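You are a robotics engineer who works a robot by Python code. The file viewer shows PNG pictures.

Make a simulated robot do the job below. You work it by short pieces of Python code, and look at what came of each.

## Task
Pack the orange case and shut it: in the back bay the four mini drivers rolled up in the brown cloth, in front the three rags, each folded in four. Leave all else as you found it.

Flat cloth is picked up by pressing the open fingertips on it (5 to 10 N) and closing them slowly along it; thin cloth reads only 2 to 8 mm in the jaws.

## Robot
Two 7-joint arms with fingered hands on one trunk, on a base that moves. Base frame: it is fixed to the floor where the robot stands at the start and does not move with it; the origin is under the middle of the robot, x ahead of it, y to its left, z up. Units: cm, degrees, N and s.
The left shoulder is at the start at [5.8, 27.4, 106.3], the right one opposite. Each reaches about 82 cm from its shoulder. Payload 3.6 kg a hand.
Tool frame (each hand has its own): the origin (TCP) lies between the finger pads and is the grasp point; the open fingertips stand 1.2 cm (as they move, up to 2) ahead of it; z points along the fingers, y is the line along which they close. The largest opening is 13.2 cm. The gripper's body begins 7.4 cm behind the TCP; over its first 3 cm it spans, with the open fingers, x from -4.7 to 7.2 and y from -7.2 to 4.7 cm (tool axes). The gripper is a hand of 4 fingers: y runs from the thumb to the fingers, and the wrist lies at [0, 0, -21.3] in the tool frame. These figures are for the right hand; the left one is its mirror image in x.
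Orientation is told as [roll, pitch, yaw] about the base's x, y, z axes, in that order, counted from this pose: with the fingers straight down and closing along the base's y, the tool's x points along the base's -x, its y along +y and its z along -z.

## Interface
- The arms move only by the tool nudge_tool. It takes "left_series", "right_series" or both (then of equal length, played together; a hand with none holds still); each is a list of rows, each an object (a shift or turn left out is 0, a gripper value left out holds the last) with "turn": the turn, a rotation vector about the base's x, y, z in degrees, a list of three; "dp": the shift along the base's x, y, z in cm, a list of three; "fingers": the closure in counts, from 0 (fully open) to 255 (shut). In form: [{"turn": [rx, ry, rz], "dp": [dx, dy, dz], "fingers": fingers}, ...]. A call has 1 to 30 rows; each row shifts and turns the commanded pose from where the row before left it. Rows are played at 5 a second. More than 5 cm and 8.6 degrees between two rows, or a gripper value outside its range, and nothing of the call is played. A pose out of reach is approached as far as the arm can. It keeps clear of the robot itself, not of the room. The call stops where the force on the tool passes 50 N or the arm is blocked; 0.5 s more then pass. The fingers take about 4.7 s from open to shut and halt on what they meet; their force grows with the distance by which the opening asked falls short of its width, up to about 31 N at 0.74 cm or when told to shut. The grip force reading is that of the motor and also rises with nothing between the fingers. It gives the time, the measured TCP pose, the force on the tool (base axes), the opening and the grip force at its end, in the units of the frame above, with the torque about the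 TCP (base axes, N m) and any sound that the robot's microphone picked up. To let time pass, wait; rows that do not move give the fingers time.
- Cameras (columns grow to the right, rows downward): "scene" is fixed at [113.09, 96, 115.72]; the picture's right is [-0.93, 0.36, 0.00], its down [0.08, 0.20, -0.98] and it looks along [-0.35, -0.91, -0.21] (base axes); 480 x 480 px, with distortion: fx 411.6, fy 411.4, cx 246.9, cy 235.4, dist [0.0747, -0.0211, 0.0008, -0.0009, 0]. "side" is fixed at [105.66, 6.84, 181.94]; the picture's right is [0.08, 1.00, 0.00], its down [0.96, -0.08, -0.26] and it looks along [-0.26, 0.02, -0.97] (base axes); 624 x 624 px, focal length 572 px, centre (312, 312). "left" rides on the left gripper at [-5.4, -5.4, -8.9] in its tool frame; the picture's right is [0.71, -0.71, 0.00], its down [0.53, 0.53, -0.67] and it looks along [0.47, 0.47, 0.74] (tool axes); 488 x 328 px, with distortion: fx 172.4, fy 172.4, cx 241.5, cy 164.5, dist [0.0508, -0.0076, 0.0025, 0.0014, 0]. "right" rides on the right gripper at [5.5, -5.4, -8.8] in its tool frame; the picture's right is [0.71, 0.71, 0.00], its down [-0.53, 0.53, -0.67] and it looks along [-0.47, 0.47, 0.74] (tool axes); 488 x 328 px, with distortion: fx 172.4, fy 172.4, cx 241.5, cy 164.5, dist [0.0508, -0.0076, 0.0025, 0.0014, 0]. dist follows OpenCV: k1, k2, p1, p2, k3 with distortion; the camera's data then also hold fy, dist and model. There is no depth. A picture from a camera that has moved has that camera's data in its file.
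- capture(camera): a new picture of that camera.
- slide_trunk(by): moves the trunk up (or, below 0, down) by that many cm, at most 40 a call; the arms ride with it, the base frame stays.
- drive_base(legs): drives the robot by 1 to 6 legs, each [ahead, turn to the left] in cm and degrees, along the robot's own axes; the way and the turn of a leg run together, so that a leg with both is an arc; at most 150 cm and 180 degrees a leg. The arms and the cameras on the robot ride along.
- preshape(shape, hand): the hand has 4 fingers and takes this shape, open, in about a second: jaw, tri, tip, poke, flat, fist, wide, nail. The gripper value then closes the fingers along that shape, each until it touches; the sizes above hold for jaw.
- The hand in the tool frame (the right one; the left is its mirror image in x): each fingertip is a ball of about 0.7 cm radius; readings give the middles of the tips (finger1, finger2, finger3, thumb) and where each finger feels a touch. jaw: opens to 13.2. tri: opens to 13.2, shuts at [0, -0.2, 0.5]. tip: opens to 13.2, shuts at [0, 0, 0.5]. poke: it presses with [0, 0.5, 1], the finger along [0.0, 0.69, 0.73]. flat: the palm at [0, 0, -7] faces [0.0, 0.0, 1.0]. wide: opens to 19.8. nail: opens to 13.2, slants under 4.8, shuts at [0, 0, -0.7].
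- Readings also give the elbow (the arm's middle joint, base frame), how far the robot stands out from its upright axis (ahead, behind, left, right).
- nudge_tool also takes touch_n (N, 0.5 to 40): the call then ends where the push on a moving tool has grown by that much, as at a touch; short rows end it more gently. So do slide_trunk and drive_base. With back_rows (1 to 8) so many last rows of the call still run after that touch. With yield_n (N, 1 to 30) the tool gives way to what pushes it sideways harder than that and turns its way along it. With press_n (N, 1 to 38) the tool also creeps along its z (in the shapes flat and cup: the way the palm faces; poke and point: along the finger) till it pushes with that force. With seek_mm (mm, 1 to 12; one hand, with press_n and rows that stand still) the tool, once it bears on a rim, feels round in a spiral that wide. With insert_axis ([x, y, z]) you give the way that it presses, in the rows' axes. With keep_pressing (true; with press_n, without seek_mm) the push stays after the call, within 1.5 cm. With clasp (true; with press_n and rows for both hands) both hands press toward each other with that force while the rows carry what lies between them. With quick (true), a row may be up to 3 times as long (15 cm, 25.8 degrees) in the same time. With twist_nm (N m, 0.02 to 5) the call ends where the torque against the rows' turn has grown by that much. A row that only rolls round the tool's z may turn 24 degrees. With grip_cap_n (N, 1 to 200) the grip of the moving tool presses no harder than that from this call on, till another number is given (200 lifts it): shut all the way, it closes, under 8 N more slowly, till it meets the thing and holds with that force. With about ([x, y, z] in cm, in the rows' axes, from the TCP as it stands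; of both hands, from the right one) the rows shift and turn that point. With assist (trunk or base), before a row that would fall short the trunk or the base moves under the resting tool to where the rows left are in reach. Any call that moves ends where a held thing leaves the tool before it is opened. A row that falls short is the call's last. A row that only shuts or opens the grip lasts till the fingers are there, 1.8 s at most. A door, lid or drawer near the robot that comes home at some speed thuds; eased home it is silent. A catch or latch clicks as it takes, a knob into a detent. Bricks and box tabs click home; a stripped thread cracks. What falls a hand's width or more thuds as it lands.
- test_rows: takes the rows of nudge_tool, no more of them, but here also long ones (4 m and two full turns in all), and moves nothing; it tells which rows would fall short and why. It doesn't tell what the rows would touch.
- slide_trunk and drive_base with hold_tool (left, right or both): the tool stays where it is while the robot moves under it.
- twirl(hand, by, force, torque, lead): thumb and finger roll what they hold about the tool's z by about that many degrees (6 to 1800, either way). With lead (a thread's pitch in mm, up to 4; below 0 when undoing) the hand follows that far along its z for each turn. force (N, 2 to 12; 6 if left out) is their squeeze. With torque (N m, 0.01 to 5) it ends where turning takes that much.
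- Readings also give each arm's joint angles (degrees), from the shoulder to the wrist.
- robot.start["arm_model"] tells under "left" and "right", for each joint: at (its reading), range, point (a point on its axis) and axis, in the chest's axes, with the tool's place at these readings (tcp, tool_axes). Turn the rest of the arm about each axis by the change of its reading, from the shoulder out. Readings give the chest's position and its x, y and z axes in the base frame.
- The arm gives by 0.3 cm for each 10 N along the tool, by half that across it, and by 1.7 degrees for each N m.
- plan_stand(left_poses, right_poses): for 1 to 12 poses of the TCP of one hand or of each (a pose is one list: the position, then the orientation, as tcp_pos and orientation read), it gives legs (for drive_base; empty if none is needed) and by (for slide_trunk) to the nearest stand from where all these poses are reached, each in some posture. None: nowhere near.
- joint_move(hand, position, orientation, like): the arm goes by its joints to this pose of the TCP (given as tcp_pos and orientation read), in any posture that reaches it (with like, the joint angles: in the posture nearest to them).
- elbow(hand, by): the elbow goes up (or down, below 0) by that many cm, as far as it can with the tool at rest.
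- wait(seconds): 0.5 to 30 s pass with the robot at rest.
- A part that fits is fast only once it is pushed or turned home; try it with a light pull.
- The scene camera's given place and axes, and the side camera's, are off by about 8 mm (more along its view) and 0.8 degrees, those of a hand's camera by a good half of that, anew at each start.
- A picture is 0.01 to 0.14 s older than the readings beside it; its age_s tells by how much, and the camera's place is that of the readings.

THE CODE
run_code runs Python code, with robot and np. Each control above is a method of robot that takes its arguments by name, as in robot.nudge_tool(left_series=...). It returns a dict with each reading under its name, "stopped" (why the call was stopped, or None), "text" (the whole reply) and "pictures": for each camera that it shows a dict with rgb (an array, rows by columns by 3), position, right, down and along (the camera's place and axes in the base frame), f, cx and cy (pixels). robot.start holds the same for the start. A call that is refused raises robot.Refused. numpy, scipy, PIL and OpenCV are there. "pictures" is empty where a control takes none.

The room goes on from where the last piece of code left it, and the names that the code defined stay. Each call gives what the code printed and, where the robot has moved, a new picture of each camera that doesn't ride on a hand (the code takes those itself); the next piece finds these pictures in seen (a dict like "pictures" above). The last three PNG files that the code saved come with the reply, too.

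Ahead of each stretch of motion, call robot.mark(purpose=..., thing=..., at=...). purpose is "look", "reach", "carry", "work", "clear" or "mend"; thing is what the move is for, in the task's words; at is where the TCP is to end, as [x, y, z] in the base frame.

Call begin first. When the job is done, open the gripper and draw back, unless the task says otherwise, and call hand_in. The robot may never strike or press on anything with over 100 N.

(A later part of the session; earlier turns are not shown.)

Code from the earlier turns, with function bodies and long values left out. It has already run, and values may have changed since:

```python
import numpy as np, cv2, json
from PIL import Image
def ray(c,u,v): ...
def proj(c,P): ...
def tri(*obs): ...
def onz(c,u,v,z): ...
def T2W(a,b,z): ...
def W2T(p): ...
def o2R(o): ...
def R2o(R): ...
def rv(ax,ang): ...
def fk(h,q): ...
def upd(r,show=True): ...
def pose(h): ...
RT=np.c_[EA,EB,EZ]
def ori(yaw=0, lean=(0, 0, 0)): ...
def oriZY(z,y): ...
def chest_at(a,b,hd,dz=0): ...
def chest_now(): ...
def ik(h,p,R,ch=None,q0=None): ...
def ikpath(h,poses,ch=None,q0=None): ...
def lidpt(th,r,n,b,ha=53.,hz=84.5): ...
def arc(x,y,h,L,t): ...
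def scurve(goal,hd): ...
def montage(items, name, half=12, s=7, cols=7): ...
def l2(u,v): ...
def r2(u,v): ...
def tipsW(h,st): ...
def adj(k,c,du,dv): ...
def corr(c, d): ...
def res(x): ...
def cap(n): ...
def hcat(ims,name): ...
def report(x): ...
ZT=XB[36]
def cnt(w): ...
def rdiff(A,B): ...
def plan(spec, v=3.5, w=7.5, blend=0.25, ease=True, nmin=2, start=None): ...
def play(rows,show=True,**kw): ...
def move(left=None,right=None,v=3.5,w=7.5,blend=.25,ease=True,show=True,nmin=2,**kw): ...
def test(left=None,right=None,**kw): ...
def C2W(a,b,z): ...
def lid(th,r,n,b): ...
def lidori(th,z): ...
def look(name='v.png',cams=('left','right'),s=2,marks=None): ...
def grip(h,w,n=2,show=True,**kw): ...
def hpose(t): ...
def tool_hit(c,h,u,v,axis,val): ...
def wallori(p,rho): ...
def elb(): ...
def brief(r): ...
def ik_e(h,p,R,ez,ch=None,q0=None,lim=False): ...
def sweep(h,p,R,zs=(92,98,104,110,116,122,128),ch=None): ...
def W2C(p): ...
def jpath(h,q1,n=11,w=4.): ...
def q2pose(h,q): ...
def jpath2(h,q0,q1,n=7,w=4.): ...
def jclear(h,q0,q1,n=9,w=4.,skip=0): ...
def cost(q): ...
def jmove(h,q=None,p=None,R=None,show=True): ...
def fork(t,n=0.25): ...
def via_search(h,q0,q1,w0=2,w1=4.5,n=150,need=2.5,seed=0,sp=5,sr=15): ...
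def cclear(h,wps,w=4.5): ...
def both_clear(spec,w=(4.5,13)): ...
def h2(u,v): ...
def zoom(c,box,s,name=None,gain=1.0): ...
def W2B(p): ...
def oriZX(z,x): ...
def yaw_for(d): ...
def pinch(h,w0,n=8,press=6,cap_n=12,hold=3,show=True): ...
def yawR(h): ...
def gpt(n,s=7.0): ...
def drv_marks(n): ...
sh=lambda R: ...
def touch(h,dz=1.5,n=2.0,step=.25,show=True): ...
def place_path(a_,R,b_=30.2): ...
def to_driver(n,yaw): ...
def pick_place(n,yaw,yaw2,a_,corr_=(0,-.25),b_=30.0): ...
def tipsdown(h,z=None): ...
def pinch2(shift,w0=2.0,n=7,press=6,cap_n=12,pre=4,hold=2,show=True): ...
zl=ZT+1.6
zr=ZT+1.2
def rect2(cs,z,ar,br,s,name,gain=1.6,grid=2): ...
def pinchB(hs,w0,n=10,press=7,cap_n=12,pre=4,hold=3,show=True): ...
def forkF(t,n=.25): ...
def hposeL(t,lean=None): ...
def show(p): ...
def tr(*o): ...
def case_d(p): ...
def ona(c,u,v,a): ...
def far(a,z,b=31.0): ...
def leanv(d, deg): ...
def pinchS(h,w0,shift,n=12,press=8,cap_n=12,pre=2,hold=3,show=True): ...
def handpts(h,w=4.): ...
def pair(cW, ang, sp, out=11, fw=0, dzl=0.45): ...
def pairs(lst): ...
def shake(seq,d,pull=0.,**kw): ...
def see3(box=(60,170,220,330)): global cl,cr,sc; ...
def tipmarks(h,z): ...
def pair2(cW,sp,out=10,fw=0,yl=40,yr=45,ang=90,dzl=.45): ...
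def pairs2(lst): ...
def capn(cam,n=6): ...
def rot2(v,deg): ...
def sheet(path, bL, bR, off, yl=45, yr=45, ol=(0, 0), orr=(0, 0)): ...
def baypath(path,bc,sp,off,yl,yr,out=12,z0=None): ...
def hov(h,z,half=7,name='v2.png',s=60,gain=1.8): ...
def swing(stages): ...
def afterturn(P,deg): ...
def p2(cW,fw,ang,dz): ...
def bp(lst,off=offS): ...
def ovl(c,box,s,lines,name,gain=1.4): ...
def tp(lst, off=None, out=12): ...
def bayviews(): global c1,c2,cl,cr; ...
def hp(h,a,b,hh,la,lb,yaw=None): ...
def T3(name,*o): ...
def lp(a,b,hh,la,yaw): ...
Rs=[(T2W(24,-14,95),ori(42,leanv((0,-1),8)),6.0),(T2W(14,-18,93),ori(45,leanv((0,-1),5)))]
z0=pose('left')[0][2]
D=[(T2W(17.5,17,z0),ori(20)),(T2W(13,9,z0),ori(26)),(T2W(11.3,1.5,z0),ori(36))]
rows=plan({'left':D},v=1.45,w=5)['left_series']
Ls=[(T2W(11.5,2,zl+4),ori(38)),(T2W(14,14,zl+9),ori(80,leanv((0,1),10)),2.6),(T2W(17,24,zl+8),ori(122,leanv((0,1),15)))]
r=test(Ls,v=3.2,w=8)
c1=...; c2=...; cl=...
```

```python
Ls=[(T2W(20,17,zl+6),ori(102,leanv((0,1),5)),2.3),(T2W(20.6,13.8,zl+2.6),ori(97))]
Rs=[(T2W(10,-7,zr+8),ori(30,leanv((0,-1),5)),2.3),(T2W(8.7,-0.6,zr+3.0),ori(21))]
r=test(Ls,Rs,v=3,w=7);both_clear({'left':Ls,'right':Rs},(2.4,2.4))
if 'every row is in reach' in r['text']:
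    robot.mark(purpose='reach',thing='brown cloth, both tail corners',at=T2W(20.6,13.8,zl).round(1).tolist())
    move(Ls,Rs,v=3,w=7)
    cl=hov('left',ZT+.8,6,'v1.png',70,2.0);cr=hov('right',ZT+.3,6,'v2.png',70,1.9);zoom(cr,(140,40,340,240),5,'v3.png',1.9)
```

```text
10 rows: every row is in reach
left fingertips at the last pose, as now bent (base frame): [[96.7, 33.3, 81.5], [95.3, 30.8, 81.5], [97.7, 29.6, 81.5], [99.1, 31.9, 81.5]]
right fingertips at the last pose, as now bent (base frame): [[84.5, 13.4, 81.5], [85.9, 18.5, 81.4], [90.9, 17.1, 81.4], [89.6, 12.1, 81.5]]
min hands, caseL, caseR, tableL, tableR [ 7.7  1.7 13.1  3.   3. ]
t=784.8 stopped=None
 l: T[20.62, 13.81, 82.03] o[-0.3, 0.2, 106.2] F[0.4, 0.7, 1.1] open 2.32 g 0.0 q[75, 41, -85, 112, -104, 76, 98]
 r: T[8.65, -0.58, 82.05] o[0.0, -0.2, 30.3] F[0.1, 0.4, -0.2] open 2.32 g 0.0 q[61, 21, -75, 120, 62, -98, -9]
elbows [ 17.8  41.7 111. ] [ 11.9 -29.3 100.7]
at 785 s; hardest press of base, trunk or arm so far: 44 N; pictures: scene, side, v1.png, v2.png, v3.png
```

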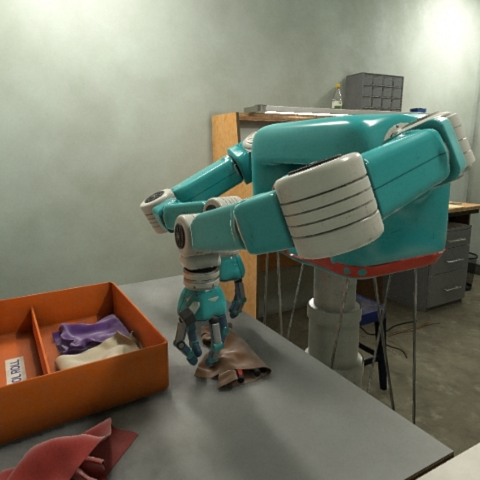

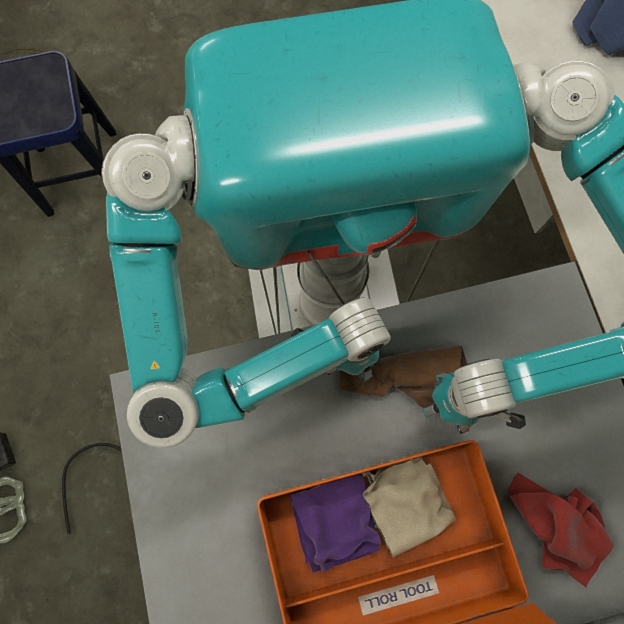

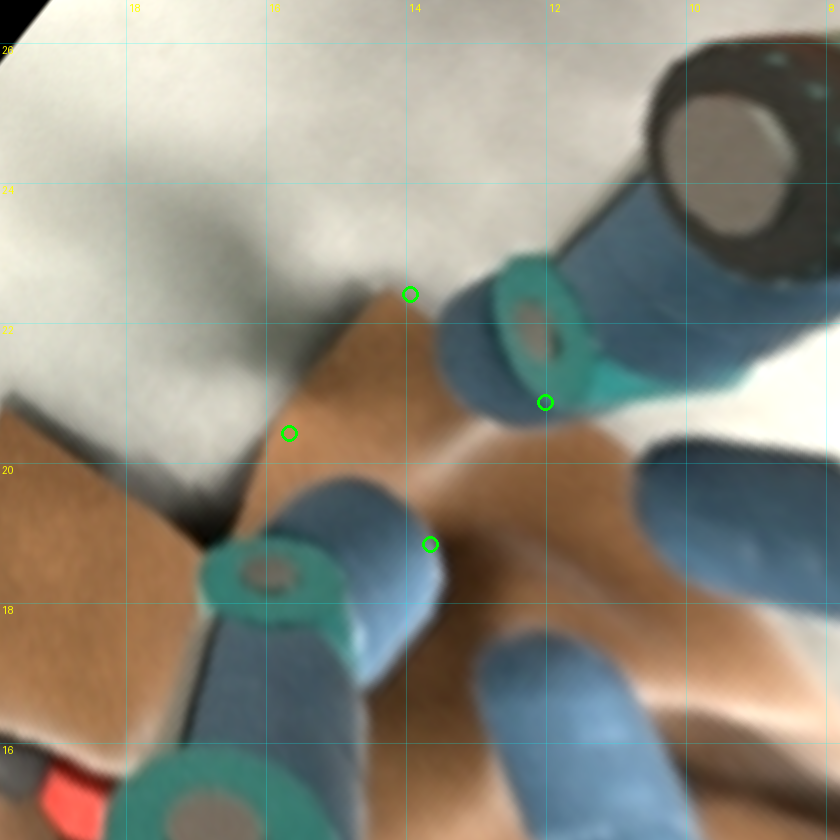

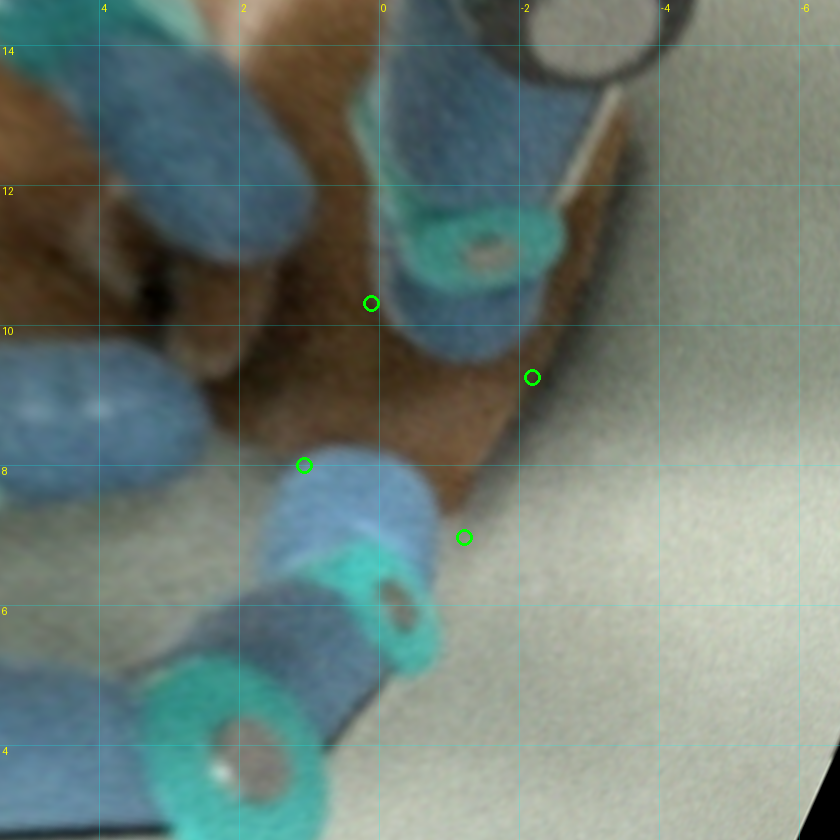

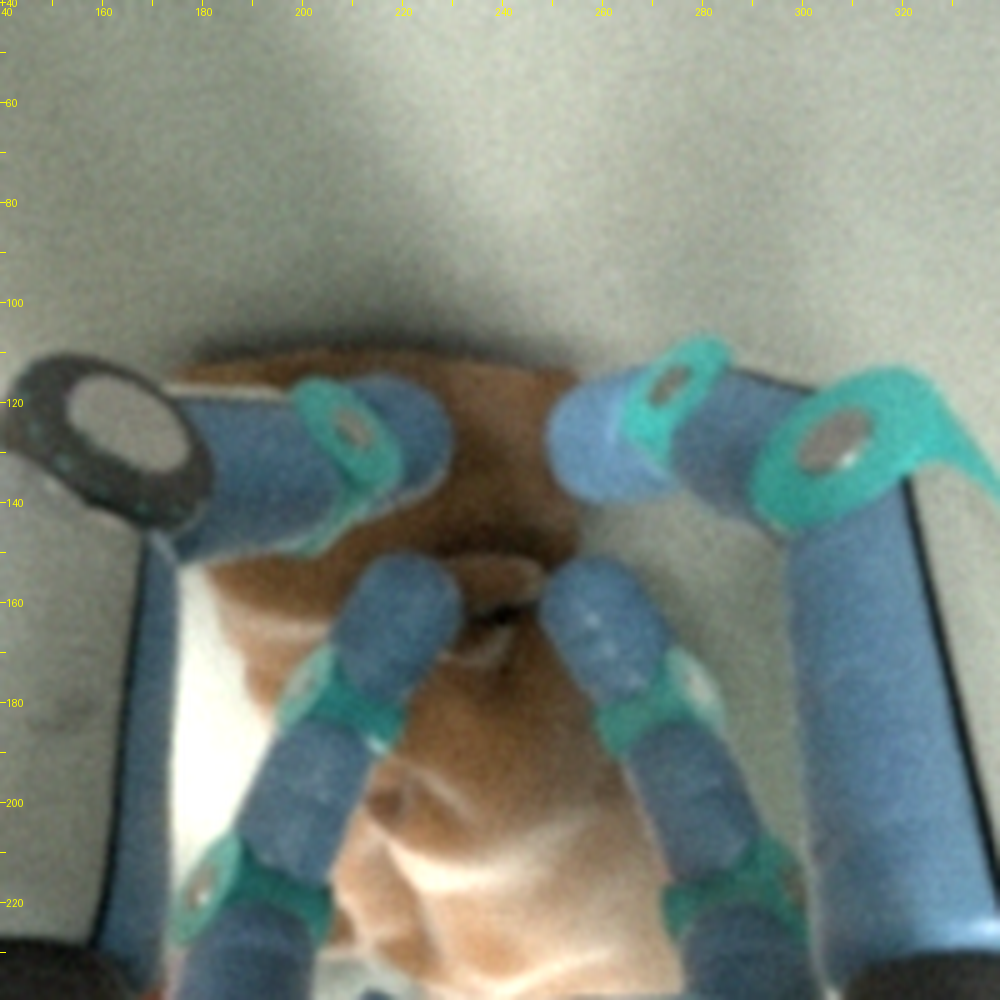

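```python
move([(T2W(20.3,13.9,zl+.55),ori(97))],[(T2W(9.2,-0.35,zr+.45),ori(21))],v=1.2,show=False)
def pinch2(w0,sL,sR,n=9,press=8,cap_n=12,pre=4,hold=3):
    def rows(s,w):
        d_=RT@np.array([s[0],s[1],0.])
        return [{'dp':[0,0,0]}]*pre+[{'dp':(d_/(n-2)).tolist() if k<n-2 else [0,0,0],'fingers':cnt(w*(1-(k+1)/n))} for k in range(n)]+[{'dp':[0,0,0]}]*hold
    w0=(w0,w0) if np.isscalar(w0) else w0
    return upd(robot.nudge_tool(left_series=rows(sL,w0[0]),right_series=rows(sR,w0[1]),press_n=press,grip_cap_n=cap_n))
pinch2(2.3,(-.2,0),(.2,.1))
cl=hov('left',ZT+.8,6,'v1.png',70,2.0);cr=hov('right',ZT+.3,6,'v2.png',70,1.9)
```

```text
t=790.4 stopped=None
 l: T[20.16, 13.86, 79.34] o[0.0, 0.0, 105.7] F[0.8, 0.7, 8.2] open 1.27 g 11.6 q[72, 40, -87, 110, -107, 75, 97]
 r: T[9.37, -0.22, 78.79] o[-0.2, 0.0, 29.9] F[-0.7, -0.9, 8.0] open 1.56 g 11.4 q[59, 20, -78, 115, 59, -95, -12]
  left_mean force: [0.94, 0.91, 8.33]
  right_mean force: [-0.98, -0.79, 7.81]
elbows [ 17.6  41.5 109.2] [ 11.2 -29.1  99.5]
at 791 s; hardest press of base, trunk or arm so far: 44 N; pictures: scene, side, v1.png, v2.png
```

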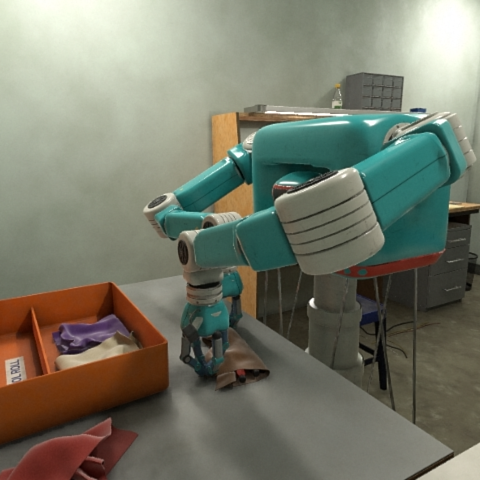

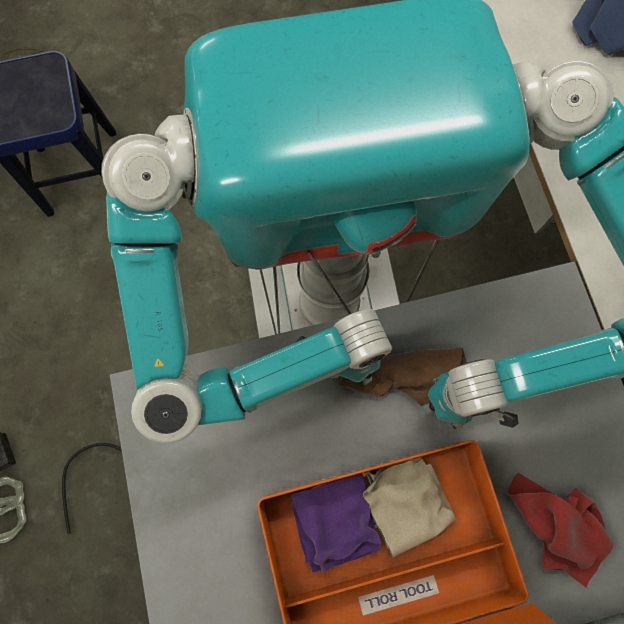

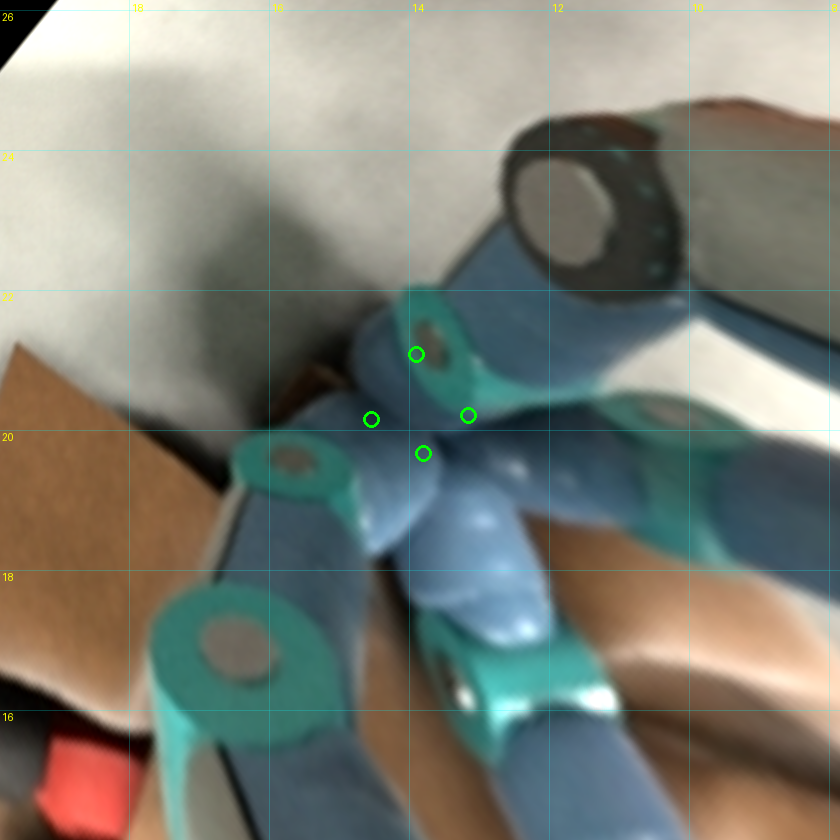

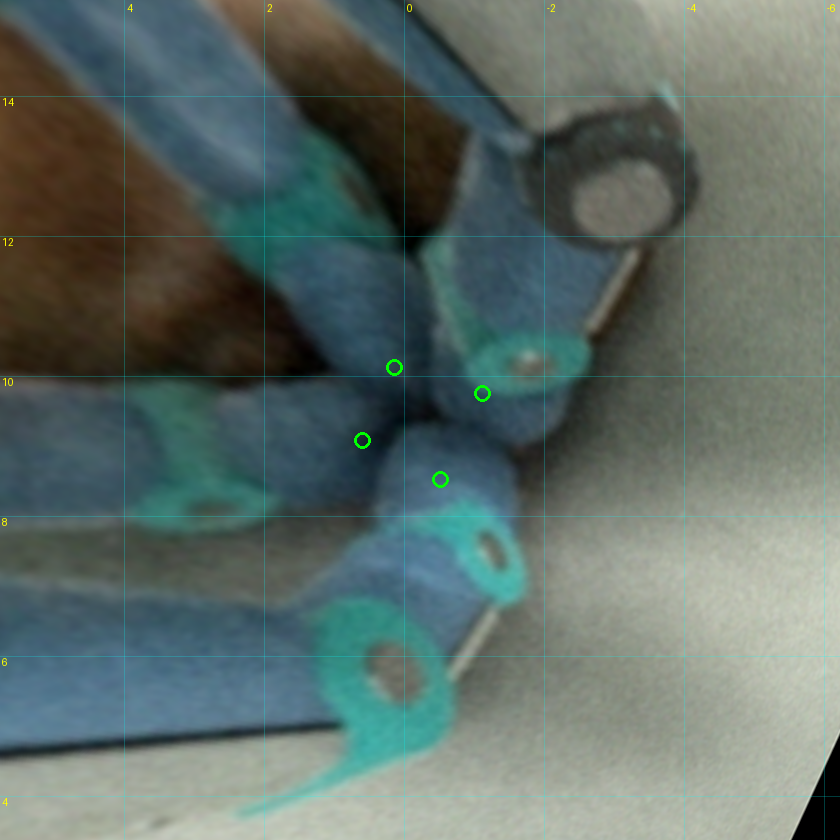

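```python
Ls=[(T2W(20.1,13.9,zl+1.0),ori(100)),(T2W(20,14.2,zl+1.8),ori(110)),(T2W(19.8,15,zl+3.5),ori(120)),(T2W(18.5,16.5,zl+7),ori(125))]
Rs=[(T2W(9.6,-3.3,zr+.9),ori(21)),(T2W(14,-5.4,zr+1.6),ori(28)),(T2W(18.5,-5.6,zr+3.5),ori(38)),(T2W(18.5,-4.3,zr+7),ori(42))]
r=test(Ls,Rs,v=1.4,w=5);both_clear({'left':Ls,'right':Rs},(1.4,1.5))
def rollviews(ar=(2,28),br=(-10,26),box=(170,290,310,400)):
    global c1,c2,cl,cr
    c2=capn('side',6);c1=capn('scene',6);cl=capn('left',4);cr=capn('right',4)
    rect2([c2],ZT+.8,ar,br,28,'v1.png',2.0);zoom(c1,box,7,'v2.png',1.9)
    A=zoom(cl,(40,0,448,260),2.3,None,1.9);B=zoom(cr,(40,0,448,260),2.3,None,1.7)
    M=Image.new('RGB',(A.width,A.height*2));M.paste(A,(0,0));M.paste(B,(0,A.height));M.save('v3.png')
if 'every row is in reach' in r['text']:
    robot.mark(purpose='work',thing='brown cloth, open its tail',at=Ls[-1][0].round(1).tolist())
    move(Ls,Rs,v=1.4,w=5);rollviews()
```

```text
15 rows: every row is in reach
left fingertips at the last pose, as now bent (base frame): [[94.1, 34.3, 86.0], [94.2, 33.4, 86.0], [95.1, 33.3, 85.8], [95.2, 34.4, 85.8]]
right fingertips at the last pose, as now bent (base frame): [[97.5, 12.5, 85.5], [97.5, 13.7, 85.5], [98.6, 13.8, 85.5], [98.9, 12.5, 85.4]]
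min hands, caseL, caseR, tableL, tableR [7.3 2.3 5.4 0.6 0. ]
t=794.1 stopped=None
 l: T[18.39, 16.57, 86.2] o[0.1, -0.3, 134.1] F[0.7, 0.7, 1.1] open 1.13 g 12.0 q[74, 48, -79, 121, -102, 82, 127]
 r: T[18.62, -4.29, 85.74] o[0.2, 0.1, 51.1] F[-0.1, 0.6, -0.4] open 1.5 g 11.8 q[70, 30, -70, 109, 74, -92, -46]
elbows [ 16.8  45.  112.3] [ 13.6 -32.9 106.9]
at 794 s; hardest press of base, trunk or arm so far: 44 N; pictures: scene, side, v1.png, v2.png, v3.png
```

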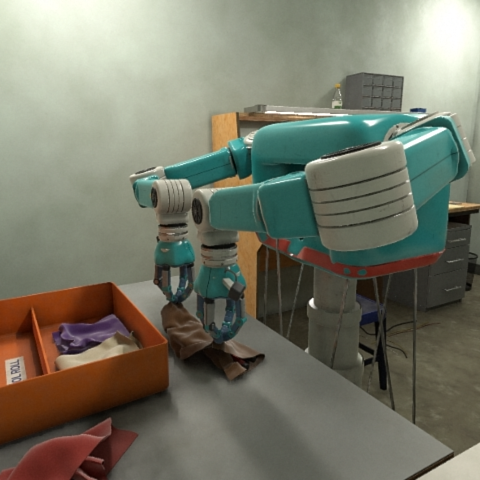

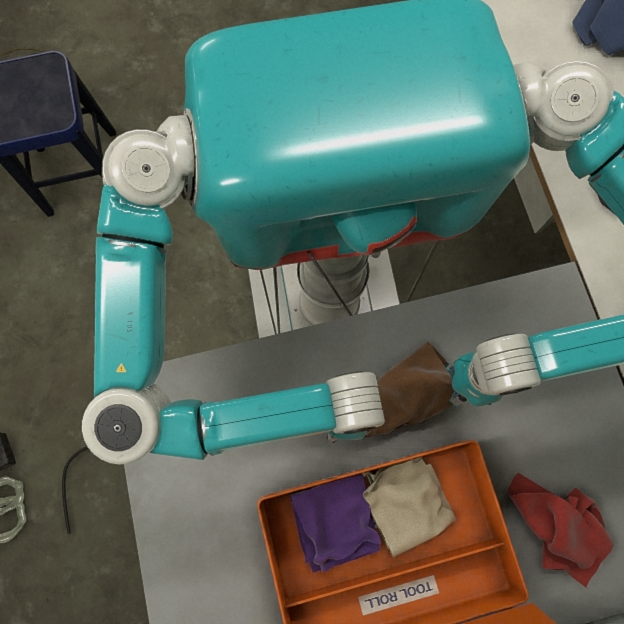

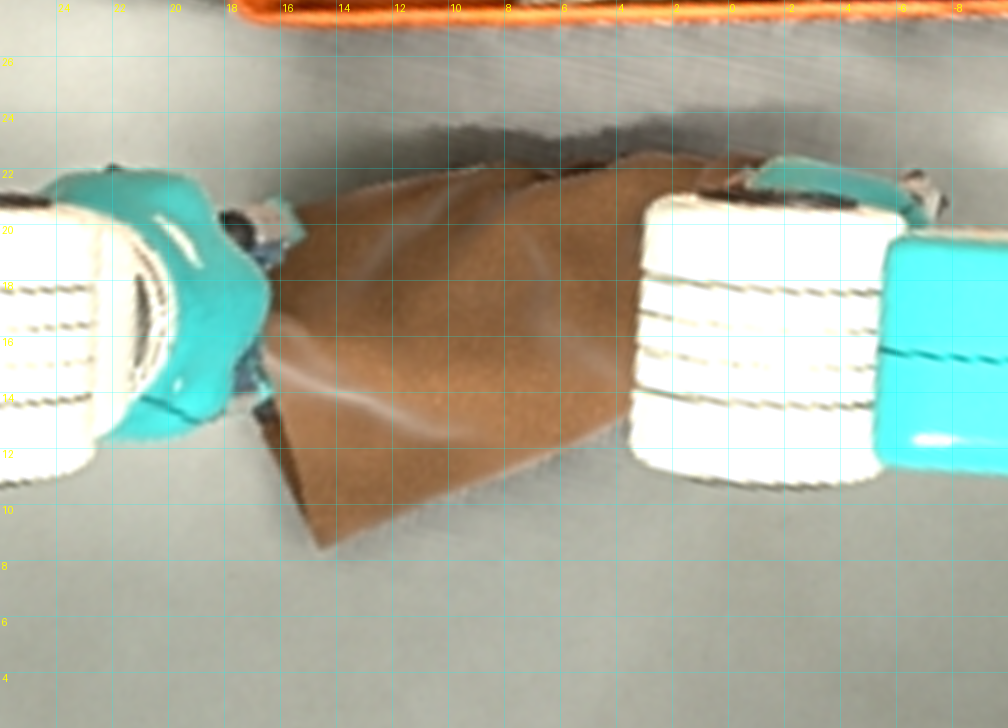

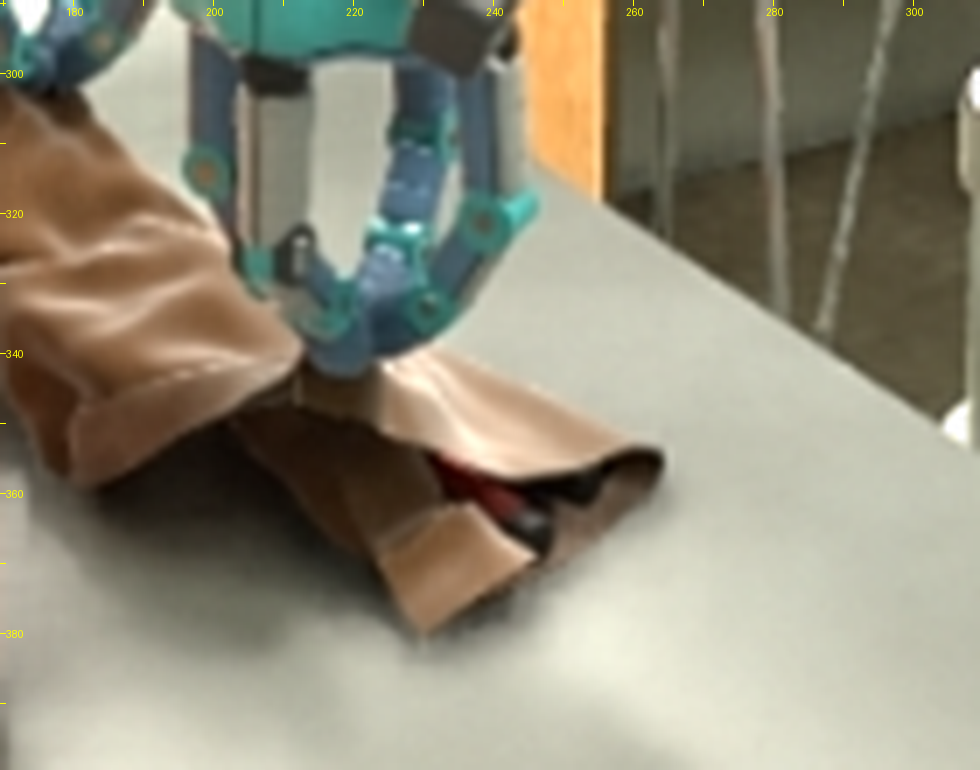

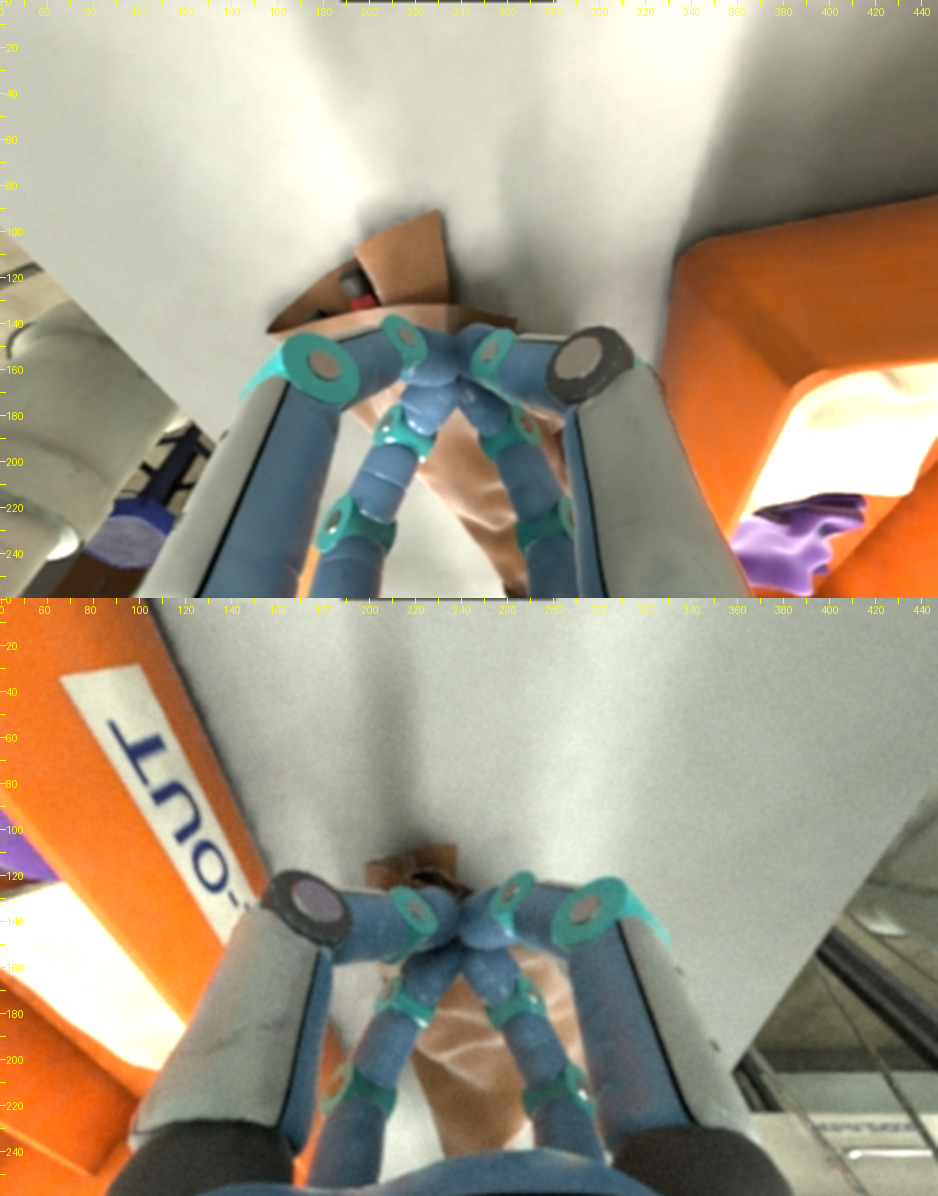

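```python
c1=capn('scene',8);cr=capn('right',8)
zoom(c1,(150,285,280,390),8,'v1.png',2.2);zoom(cr,(180,90,310,250),7,'v2.png',2.0);zoom(cl,(140,80,310,260),6,'v3.png',2.0)
```

```text
at 794 s; hardest press of base, trunk or arm so far: 44 N; pictures: v1.png, v2.png, v3.png
```

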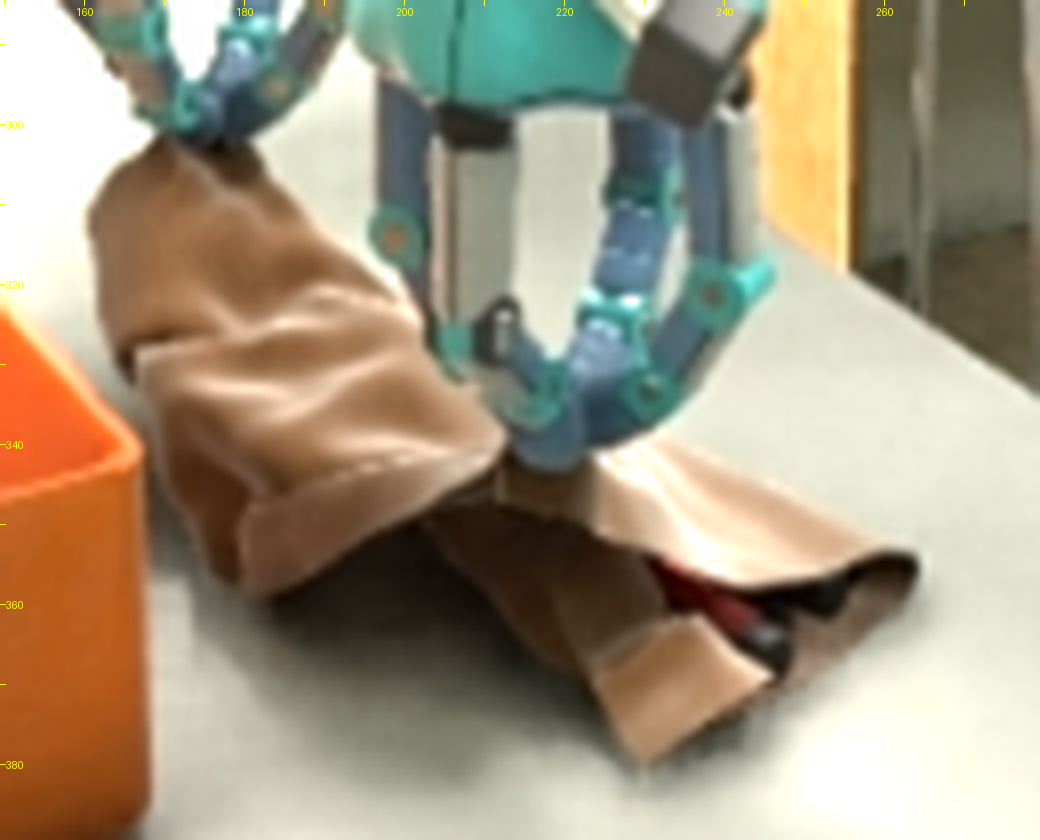

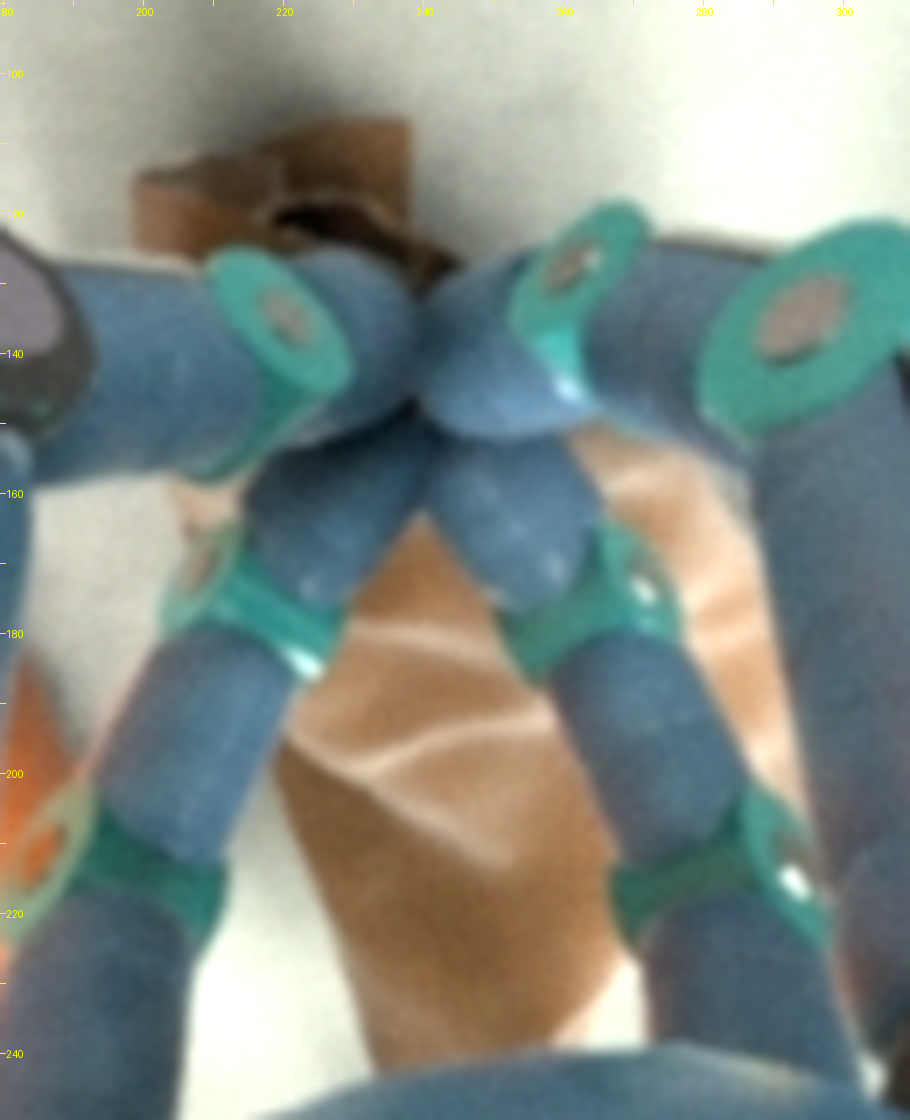

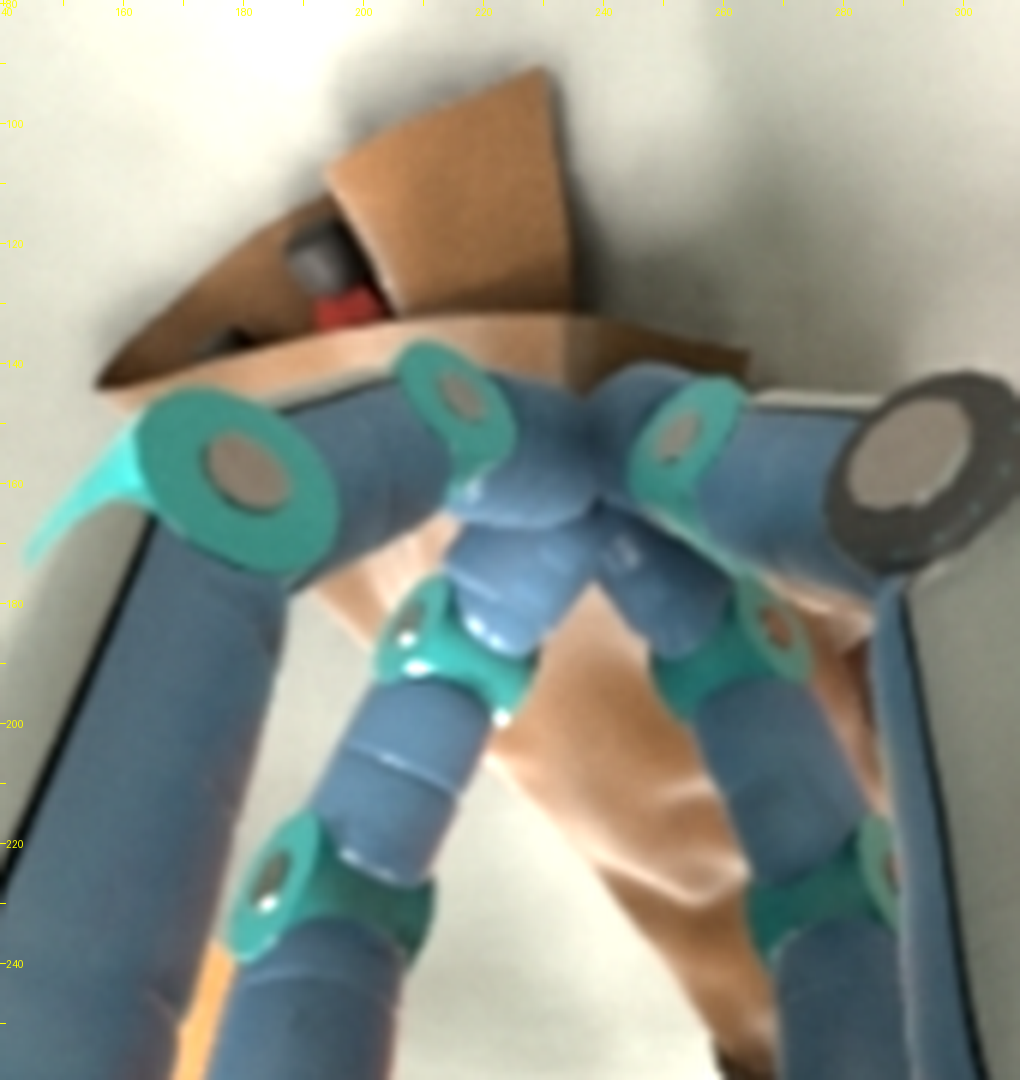

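```python
def T4(name,*o):
    r=tri(*o);print(name,(W2T(r[0])-[0,0,ZT]).round(1),r[1]);return r[0]
T4('low pt',(c1,181,358),(cl,264,139))
for nm,c,u,v in[('low',c1,181,358),('fold',c1,166,329),('far',c1,161,312),('near',c1,201,323)]:
    print(nm,[(W2T(onz(c,u,v,ZT+h))).round(1)[:2].tolist() for h in(0.3,2,4,6)])
for nm,c,u,v in[('inner corner',cr,238,107),('other',cr,198,115),('hole',cr,226,120),('edge',cr,219,197),('flapL',cl,194,108),('farfoldL',cl,230,91),('nearfoldL',cl,156,143),('redcap',cl,193,121)]:
    print(nm,[(W2T(onz(c,u,v,ZT+h+(.5 if c is cl else 0)))).round(1)[:2].tolist() for h in(0.3,2,4,6)])
zoom(c2,(330,335,470,445),8,'v1.png',2.4)
```

```text
low pt [22.  12.7  2.1] [1.99, 1.99]
low [[22.0, 7.2], [23.1, 10.3], [24.4, 13.8], [25.7, 17.4]]
fold [[20.2, -6.3], [21.4, -2.7], [22.7, 1.6], [24.1, 5.8]]
far [[18.0, -16.1], [19.3, -12.0], [20.8, -7.2], [22.3, -2.4]]
near [[12.4, -5.3], [14.0, -1.7], [15.8, 2.5], [17.6, 6.7]]
inner corner [[18.9, -4.2], [18.8, -5.0], [18.7, -5.9], [18.7, -6.7]]
other [[23.0, -3.6], [22.5, -4.4], [21.9, -5.3], [21.3, -6.3]]
hole [[20.2, -2.9], [20.0, -3.8], [19.8, -4.8], [19.5, -5.9]]
edge [[22.6, 10.1], [22.2, 7.9], [21.7, 5.2], [21.1, 2.6]]
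flapL [[14.1, 18.0], [14.8, 18.7], [15.5, 19.4], [16.2, 20.2]]
farfoldL [[17.9, 18.9], [18.1, 19.5], [18.4, 20.1], [18.6, 20.8]]
nearfoldL [[8.5, 14.9], [9.7, 15.8], [11.1, 17.0], [12.6, 18.1]]
redcap [[13.5, 16.7], [14.2, 17.5], [15.0, 18.4], [15.8, 19.3]]
at 794 s; hardest press of base, trunk or arm so far: 44 N; pictures: v1.png
```

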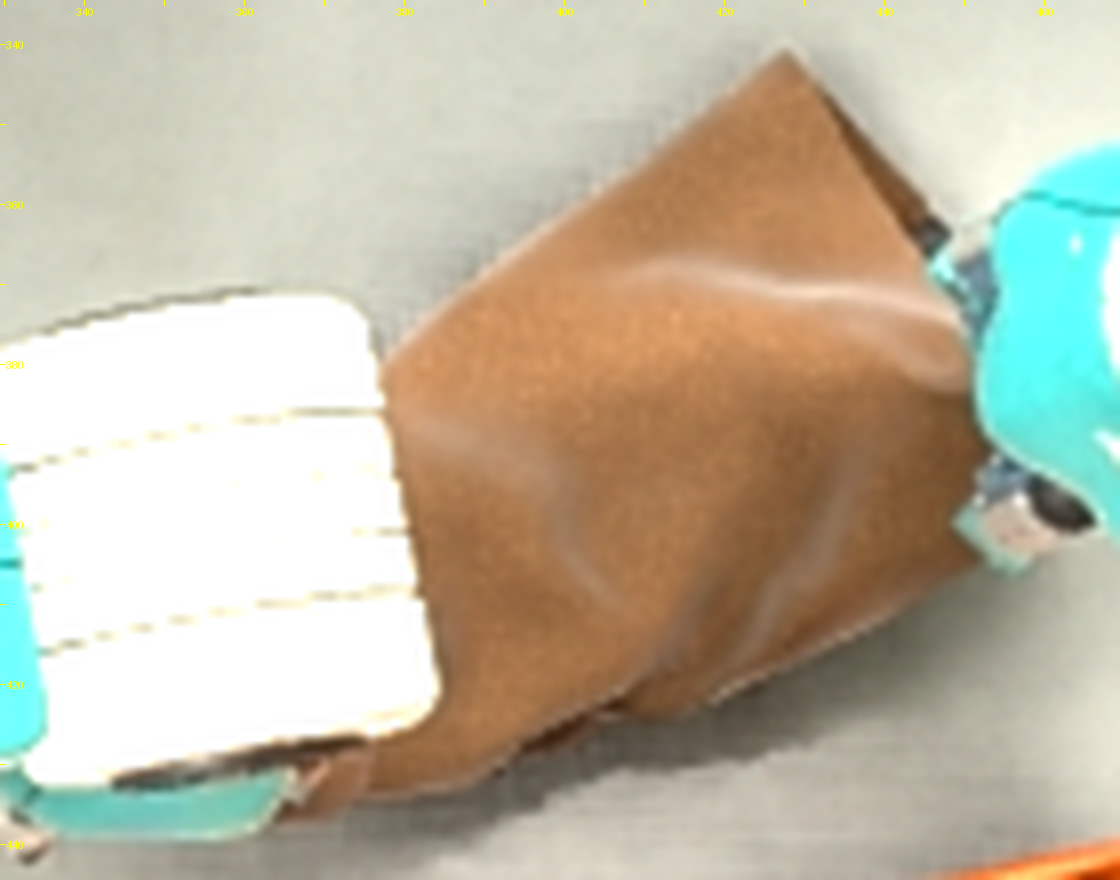

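```python
Ls=[(T2W(15,16.2,zl+8.6),ori(132)),(T2W(10.8,15.3,zl+9.6),ori(140))]
Rs=[(T2W(18,-4.3,zr+9),ori(48)),(T2W(16.5,-4.7,zr+10.5),ori(56))]
r=test(Ls,Rs,v=1.1,w=5);both_clear({'left':Ls,'right':Rs},(1.4,1.5));ikpath('left',Ls)
if 'every row is in reach' in r['text']:
    move(Ls,Rs,v=1.1,w=5);rollviews(box=(150,270,290,390))
```

```text
10 rows: every row is in reach
left fingertips at the last pose, as now bent (base frame): [[86.7, 31.7, 88.8], [87.0, 30.9, 88.8], [87.9, 30.9, 88.7], [87.7, 32.0, 88.7]]
right fingertips at the last pose, as now bent (base frame): [[95.7, 11.7, 89.3], [95.3, 12.7, 89.3], [96.3, 13.0, 89.3], [96.9, 12.0, 89.2]]
min hands, caseL, caseR, tableL, tableR [9.7 6.8 5.8 7.5 7.1]
l [15.  16.2 88.1] err 0.0 0.0 [  75   48  -78  128 -101   84  141] elbow [ 17.  45. 113.]
l [10.8 15.3 89.1] err 0.0 0.0 [  75   45  -77  135 -101   87  159] elbow [ 17.  43. 112.]
t=796.8 stopped=None
 l: T[10.81, 15.27, 89.08] o[0.0, 0.0, 149.3] F[0.6, 0.7, 1.3] open 1.13 g 11.8 q[76, 45, -77, 136, -101, 87, 160]
 r: T[16.5, -4.74, 89.52] o[0.2, 0.0, 65.1] F[0.0, 0.5, -0.6] open 1.52 g 11.9 q[73, 33, -68, 116, 78, -95, -55]
elbows [ 17.5  43.4 112.6] [ 14.  -33.5 109.1]
at 797 s; hardest press of base, trunk or arm so far: 44 N; pictures: scene, side, v1.png, v2.png, v3.png
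```

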